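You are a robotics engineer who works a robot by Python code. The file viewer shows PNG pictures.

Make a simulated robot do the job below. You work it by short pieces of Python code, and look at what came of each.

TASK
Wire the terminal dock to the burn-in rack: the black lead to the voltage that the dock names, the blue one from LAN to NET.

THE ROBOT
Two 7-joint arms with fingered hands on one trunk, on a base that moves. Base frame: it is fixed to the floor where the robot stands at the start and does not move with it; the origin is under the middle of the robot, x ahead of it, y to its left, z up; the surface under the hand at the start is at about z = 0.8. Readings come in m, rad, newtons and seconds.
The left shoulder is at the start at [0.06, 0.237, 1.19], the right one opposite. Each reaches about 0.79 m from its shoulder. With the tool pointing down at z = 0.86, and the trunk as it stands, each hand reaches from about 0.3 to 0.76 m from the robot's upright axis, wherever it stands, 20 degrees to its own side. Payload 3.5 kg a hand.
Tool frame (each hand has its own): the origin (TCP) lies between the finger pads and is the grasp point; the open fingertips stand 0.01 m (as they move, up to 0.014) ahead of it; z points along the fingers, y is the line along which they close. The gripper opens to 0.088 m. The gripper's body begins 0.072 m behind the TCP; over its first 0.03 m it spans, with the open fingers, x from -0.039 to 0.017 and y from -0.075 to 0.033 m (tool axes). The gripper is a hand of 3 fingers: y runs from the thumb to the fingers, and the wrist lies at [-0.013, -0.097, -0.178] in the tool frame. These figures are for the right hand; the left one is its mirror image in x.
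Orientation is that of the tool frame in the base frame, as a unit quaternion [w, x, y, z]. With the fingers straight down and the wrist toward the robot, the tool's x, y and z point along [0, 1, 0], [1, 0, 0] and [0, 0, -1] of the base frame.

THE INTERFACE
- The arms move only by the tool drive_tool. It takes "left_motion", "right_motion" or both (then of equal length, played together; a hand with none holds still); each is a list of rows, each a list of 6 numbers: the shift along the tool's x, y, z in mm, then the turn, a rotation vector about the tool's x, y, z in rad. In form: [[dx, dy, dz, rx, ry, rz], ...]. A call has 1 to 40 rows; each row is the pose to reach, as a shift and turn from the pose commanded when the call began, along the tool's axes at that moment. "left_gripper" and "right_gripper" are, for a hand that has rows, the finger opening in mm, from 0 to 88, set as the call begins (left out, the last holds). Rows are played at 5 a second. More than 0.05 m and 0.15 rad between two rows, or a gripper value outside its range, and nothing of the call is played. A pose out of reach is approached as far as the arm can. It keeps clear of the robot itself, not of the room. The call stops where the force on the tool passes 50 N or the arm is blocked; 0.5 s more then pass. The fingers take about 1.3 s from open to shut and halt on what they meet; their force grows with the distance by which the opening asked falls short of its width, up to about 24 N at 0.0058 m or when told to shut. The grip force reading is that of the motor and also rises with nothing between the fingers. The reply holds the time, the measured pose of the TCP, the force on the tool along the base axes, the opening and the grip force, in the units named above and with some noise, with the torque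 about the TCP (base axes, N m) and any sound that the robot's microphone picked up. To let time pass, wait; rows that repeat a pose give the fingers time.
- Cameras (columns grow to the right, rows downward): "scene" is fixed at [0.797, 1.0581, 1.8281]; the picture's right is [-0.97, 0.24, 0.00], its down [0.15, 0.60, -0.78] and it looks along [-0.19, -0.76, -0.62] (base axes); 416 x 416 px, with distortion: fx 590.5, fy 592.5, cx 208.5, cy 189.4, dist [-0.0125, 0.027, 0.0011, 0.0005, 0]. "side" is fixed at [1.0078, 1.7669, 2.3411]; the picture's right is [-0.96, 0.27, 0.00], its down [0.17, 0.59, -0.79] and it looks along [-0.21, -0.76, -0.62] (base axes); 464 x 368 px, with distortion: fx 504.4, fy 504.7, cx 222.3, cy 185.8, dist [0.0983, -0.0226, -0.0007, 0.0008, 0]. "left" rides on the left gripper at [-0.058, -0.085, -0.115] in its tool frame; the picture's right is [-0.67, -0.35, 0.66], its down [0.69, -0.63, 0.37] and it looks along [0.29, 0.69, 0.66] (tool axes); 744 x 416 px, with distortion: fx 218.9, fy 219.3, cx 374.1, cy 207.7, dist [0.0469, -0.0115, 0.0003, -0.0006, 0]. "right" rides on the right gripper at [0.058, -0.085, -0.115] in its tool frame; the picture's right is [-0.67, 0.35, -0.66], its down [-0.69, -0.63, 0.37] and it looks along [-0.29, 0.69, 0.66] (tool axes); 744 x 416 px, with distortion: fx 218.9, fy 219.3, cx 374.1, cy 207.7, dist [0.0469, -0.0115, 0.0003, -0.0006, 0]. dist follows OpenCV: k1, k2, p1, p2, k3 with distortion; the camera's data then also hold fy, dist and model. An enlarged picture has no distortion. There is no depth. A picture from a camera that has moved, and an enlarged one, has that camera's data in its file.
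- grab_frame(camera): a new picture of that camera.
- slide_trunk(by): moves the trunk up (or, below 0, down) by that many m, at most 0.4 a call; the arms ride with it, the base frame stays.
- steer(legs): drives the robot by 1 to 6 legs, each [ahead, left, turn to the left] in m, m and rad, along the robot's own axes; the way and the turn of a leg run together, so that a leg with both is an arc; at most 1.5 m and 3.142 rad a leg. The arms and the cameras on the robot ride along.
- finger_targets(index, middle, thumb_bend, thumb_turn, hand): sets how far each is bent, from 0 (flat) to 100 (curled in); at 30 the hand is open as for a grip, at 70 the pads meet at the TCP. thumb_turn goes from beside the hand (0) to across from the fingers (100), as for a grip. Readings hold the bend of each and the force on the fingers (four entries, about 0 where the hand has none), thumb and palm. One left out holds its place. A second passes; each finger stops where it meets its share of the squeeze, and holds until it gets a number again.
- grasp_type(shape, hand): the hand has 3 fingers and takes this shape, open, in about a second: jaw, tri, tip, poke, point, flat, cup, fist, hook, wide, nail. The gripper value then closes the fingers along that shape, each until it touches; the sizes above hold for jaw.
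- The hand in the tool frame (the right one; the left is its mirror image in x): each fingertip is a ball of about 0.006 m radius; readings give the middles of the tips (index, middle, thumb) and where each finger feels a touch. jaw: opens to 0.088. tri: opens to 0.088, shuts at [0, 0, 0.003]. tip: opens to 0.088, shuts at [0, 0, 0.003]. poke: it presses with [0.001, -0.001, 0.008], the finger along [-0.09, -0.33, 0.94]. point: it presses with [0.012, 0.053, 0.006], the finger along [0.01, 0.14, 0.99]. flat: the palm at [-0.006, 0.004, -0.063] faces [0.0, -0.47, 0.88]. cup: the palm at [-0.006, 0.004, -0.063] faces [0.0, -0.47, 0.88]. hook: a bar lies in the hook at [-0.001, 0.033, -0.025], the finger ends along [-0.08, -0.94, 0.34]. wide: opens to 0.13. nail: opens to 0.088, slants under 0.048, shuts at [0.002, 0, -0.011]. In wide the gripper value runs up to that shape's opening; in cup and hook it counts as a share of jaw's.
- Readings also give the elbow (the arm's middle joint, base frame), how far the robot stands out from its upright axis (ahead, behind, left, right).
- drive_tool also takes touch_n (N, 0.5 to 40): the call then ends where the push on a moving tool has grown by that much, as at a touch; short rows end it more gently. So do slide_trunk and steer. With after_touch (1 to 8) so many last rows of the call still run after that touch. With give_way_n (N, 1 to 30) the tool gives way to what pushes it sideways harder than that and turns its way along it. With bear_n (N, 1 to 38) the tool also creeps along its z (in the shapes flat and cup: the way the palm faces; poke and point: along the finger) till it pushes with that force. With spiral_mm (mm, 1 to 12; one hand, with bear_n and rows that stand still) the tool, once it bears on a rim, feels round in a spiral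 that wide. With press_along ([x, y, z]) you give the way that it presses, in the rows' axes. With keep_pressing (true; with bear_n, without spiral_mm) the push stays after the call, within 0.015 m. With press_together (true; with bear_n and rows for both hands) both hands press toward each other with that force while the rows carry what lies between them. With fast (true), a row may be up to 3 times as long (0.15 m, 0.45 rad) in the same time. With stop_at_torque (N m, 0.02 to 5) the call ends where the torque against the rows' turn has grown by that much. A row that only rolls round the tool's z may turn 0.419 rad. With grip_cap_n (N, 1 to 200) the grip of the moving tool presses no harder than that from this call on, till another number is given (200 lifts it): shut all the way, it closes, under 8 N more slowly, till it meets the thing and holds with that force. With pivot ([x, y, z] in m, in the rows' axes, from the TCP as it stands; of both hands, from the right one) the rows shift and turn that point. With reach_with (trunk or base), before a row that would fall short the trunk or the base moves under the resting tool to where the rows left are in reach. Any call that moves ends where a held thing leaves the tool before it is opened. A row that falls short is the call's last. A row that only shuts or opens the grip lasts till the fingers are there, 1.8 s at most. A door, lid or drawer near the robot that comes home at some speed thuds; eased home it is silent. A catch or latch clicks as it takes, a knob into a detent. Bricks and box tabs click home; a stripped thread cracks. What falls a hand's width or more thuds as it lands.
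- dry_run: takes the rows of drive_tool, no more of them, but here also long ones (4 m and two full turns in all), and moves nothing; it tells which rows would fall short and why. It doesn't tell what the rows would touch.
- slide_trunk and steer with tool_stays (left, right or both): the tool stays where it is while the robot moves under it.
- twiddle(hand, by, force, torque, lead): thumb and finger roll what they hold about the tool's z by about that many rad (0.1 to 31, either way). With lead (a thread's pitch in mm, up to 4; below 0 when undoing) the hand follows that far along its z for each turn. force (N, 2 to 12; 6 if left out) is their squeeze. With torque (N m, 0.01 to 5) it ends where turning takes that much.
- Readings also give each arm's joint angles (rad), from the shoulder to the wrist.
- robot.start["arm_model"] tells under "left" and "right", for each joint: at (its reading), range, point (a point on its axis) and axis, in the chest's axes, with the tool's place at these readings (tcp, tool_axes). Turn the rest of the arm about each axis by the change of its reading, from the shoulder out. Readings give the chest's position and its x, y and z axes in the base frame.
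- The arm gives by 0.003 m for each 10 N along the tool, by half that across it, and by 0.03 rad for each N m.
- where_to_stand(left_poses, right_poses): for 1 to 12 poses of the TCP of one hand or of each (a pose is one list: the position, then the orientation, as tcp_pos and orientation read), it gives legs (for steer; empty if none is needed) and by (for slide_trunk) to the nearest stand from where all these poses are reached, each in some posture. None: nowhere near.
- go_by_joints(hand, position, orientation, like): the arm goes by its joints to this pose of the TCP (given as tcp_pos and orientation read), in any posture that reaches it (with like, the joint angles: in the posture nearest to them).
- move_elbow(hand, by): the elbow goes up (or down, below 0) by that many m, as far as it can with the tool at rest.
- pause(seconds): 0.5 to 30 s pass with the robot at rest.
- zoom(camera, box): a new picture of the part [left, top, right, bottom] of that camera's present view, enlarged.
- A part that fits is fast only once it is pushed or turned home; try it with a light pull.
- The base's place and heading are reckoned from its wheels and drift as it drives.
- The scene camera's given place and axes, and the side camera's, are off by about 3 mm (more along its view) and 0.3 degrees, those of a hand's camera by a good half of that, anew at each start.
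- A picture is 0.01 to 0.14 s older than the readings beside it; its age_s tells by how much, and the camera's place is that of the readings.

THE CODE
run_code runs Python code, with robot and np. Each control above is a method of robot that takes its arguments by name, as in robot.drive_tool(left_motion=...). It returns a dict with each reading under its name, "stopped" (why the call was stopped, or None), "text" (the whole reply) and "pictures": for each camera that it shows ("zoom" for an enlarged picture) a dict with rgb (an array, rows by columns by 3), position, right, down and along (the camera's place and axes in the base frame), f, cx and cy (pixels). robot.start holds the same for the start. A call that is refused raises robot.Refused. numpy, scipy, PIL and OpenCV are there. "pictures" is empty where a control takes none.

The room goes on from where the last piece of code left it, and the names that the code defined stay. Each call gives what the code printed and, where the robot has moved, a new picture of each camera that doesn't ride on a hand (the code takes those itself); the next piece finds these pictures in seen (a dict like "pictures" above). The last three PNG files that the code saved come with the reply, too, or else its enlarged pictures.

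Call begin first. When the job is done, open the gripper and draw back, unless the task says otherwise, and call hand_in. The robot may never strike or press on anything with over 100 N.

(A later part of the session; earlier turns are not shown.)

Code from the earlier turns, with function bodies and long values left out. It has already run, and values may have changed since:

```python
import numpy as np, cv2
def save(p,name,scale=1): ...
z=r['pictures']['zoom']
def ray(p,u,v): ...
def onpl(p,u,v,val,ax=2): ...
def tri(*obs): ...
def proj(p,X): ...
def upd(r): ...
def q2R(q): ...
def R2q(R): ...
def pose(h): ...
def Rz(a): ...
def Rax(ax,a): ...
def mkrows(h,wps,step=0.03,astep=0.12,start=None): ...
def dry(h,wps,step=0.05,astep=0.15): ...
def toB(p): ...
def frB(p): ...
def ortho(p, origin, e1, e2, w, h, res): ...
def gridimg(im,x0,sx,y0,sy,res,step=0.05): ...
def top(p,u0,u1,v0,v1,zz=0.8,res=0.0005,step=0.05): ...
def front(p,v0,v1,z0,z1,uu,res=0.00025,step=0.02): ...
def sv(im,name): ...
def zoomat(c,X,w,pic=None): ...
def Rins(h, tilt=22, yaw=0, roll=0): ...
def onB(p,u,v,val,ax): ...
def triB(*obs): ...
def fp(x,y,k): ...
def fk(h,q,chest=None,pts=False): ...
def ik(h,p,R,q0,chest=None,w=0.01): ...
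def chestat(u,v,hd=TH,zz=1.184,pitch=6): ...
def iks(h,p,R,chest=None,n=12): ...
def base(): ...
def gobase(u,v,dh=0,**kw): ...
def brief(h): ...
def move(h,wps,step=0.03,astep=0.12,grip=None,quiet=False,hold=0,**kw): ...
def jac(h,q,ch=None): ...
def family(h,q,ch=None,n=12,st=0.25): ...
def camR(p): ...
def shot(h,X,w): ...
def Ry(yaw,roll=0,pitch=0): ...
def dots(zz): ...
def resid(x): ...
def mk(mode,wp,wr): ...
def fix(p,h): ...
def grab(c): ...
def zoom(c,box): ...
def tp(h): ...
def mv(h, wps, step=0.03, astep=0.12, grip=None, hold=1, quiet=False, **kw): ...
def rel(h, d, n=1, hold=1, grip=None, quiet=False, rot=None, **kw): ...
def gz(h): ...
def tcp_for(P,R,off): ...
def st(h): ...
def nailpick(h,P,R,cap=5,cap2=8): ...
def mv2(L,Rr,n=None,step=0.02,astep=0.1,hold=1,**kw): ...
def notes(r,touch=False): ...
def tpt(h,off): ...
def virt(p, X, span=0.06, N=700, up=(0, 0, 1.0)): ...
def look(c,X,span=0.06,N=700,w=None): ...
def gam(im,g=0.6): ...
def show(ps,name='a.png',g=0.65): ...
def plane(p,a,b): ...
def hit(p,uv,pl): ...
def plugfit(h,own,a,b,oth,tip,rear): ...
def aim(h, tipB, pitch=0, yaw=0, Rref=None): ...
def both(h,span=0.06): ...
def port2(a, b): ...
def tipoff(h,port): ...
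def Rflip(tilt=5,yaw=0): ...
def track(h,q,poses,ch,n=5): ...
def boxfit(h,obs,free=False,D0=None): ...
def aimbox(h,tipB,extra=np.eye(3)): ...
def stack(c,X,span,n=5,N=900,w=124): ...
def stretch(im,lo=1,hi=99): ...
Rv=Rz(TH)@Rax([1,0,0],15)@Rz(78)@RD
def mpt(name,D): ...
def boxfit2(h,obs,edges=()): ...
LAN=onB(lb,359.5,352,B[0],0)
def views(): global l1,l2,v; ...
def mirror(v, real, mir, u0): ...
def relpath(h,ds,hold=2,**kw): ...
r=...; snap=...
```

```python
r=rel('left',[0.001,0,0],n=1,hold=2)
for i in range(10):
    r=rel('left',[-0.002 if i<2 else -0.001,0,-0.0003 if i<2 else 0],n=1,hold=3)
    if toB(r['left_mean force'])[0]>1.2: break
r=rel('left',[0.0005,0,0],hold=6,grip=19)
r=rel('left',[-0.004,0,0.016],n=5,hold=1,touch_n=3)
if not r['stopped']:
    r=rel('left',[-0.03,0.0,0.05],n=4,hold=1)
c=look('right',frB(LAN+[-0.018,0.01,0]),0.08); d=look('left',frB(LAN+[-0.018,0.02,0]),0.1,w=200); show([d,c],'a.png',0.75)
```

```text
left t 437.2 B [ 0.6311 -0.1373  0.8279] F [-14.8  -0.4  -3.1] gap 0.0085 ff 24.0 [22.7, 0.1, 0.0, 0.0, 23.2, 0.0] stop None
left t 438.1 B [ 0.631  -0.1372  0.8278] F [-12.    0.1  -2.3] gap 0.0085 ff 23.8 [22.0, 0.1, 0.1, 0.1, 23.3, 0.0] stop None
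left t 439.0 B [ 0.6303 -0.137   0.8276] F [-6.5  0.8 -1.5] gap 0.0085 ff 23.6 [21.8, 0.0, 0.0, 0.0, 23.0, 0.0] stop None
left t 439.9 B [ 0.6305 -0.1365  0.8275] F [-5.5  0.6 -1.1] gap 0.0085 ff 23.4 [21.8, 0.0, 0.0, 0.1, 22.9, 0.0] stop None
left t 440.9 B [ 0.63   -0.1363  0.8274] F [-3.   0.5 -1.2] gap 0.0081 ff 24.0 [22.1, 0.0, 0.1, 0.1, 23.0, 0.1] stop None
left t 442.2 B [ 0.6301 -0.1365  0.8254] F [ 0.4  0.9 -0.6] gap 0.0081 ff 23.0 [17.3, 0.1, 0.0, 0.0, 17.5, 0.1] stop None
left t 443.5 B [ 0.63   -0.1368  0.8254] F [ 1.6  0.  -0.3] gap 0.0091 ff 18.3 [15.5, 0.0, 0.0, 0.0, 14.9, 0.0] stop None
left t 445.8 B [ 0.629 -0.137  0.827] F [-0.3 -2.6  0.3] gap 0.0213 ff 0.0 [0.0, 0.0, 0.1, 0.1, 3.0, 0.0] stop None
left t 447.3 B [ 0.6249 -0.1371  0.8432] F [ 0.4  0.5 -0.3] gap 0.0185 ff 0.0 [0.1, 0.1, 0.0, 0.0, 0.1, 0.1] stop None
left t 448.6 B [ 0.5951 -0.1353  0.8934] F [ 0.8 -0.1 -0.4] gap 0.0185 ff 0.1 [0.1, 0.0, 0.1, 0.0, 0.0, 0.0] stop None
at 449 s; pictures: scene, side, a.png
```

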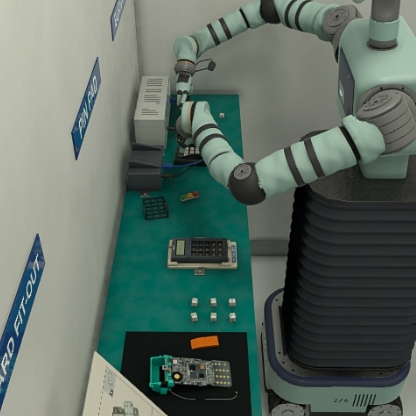

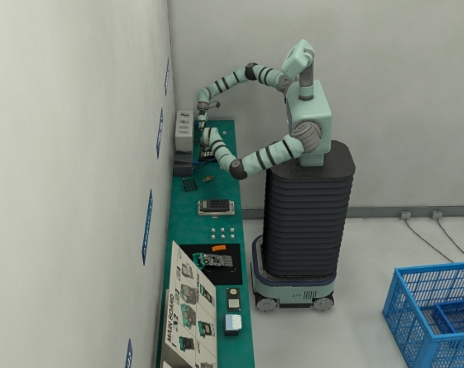

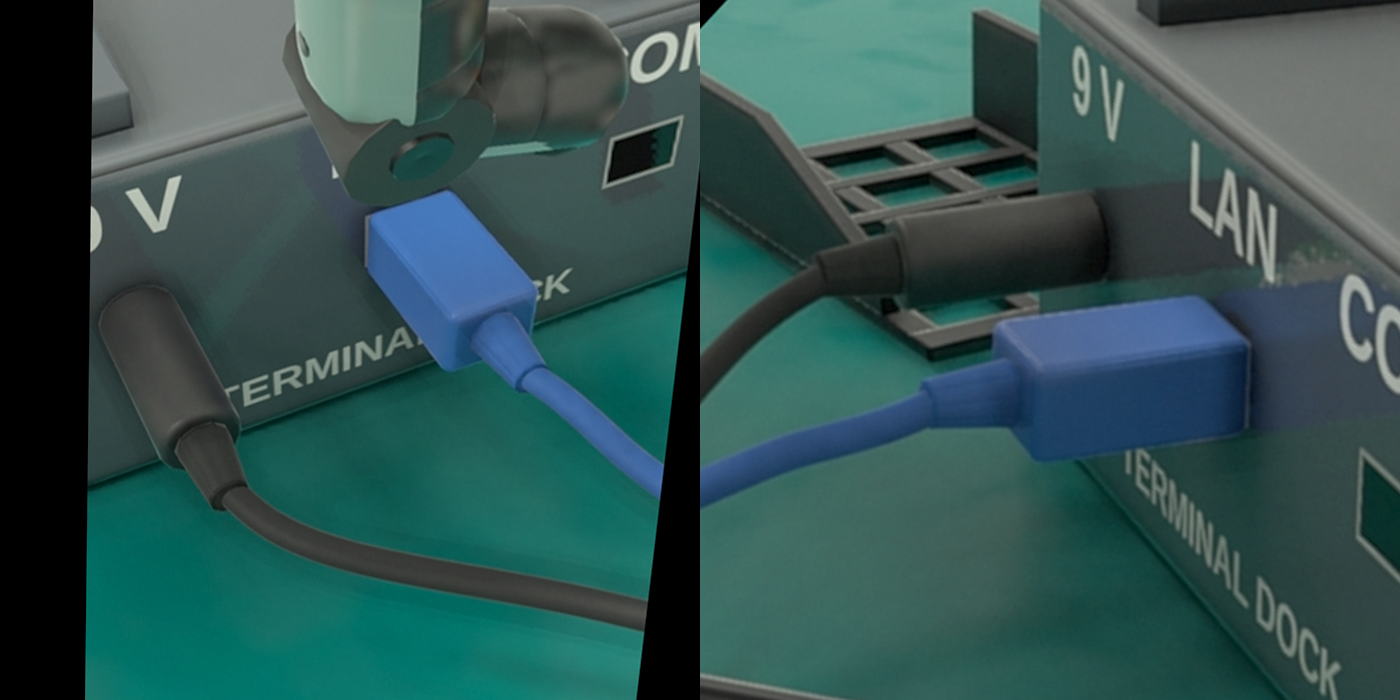

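```python
r=mv2(([0.58,-0.03,0.96],Rins('left',8)),([0.585,-0.325,0.93],Rv),step=0.015); print(r['stands out'])
a=look('left',frB([0.62,-0.337,0.835]),0.08); b=look('left',frB([0.62,-0.505,0.835]),0.08); show([a,b],'a.png',0.8)
r=gobase(0.0,0.08)
r=mv2(([0.50,0.30,1.05],Ry(-30)),([0.50,-0.16,1.06],Rins('right',0)),step=0.025,left_gripper=88,right_gripper=88); print(r['stands out'])
r=upd(robot.pause(seconds=3))
zf=zoom('scene',[100,60,280,240])
sv(np.hstack([cv2.resize(np.asarray(x['rgb']),(740,740),interpolation=cv2.INTER_CUBIC) for x in (z,zf)]),'b.png')
pa=grab('right'); save(pa,'r.png',1.5)
```

```text
left t 451.0 B [ 0.5806 -0.032   0.9604] err [ 0.6 -2.   0.4] [-0.2  0.3 -0.1] F [-0.1 -0.  -0.1] gap 0.0185 el [0.42 0.31 1.11] [ 1.21  0.67 -0.98  1.66  1.81 -1.26 -0.17]
right t 451.0 B [ 0.5858 -0.3256  0.9312] err [ 0.8 -0.6  1.2] [ 0.1  0.1 -0.1] F [ 0.6 -0.5 -1.2] gap 0.0285 el [ 0.31 -0.52  1.18] [ 1.1   1.33 -1.29  1.42 -0.85  1.14  1.33]
[0.539, 0.265, 0.414, 0.559]
base [ 0.0012  0.0765 -0.1958] None
left t 456.2 B [0.5002 0.297  1.0483] err [ 0.2 -3.  -1.7] [-0.   0.   0.3] F [-0.  -0.2 -0.4] gap 0.0824 el [0.23 0.57 1.2 ] [ 1.16  1.35 -0.88  2.02  1.7  -1.25  0.82]
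right t 456.2 B [ 0.5015 -0.1609  1.0601] err [ 1.5 -0.9  0.1] [-0.2  0.2  0.2] F [0.2 0.4 0.1] gap 0.0789 el [ 0.25 -0.38  1.25] [ 1.54  1.3  -1.37  1.54 -1.21  1.41  1.59]
[0.557, 0.258, 0.556, 0.534]
at 460 s; pictures: scene, side, a.png, b.png, r.png
```

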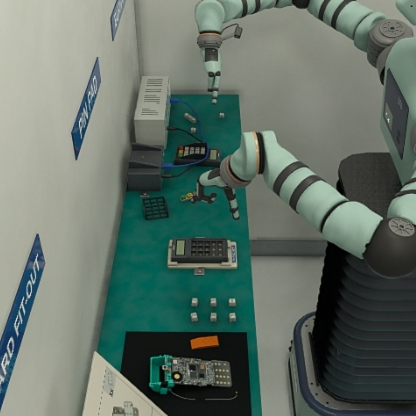

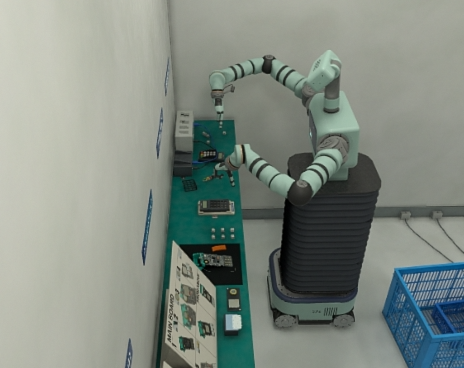

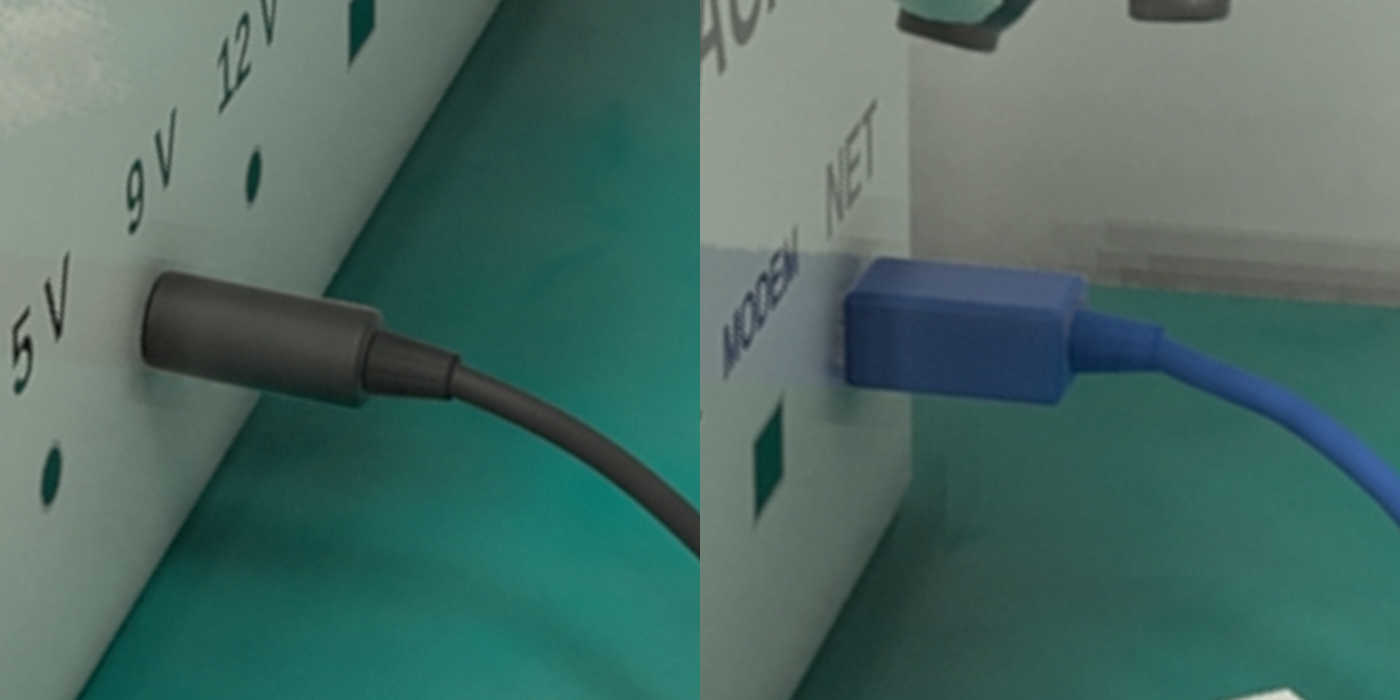

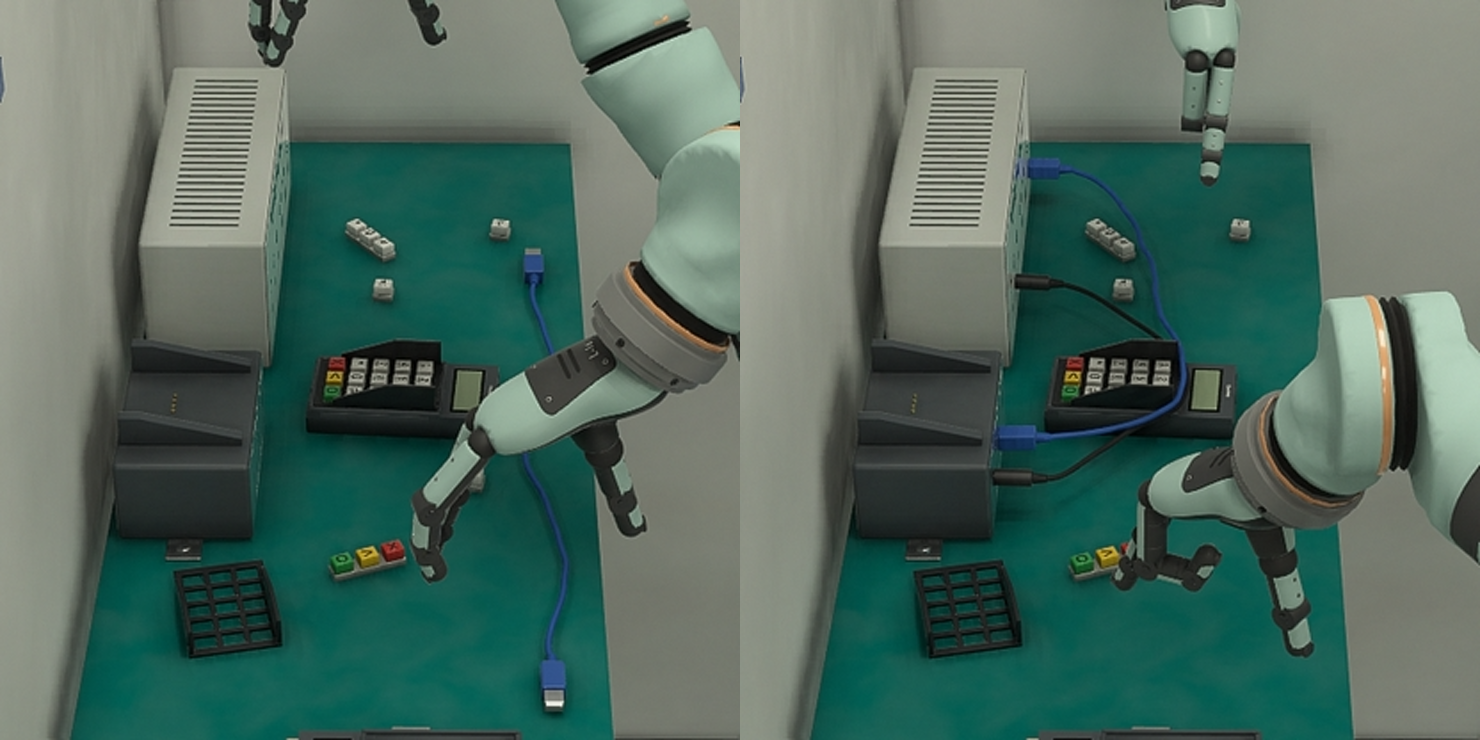

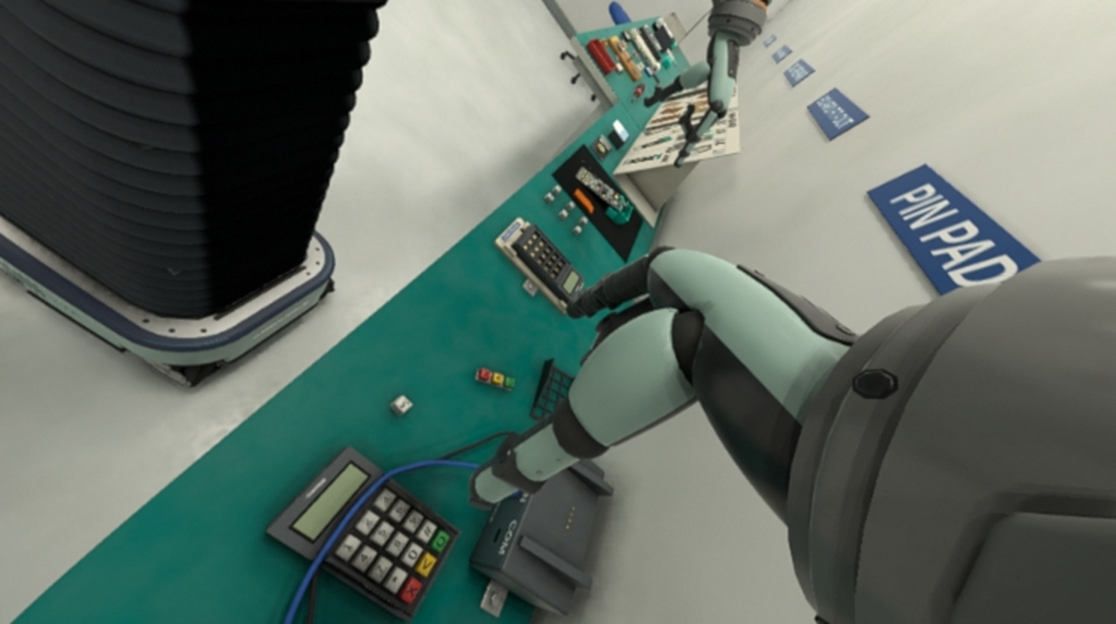

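Request:
hand_in()

```text
Handed in.
```

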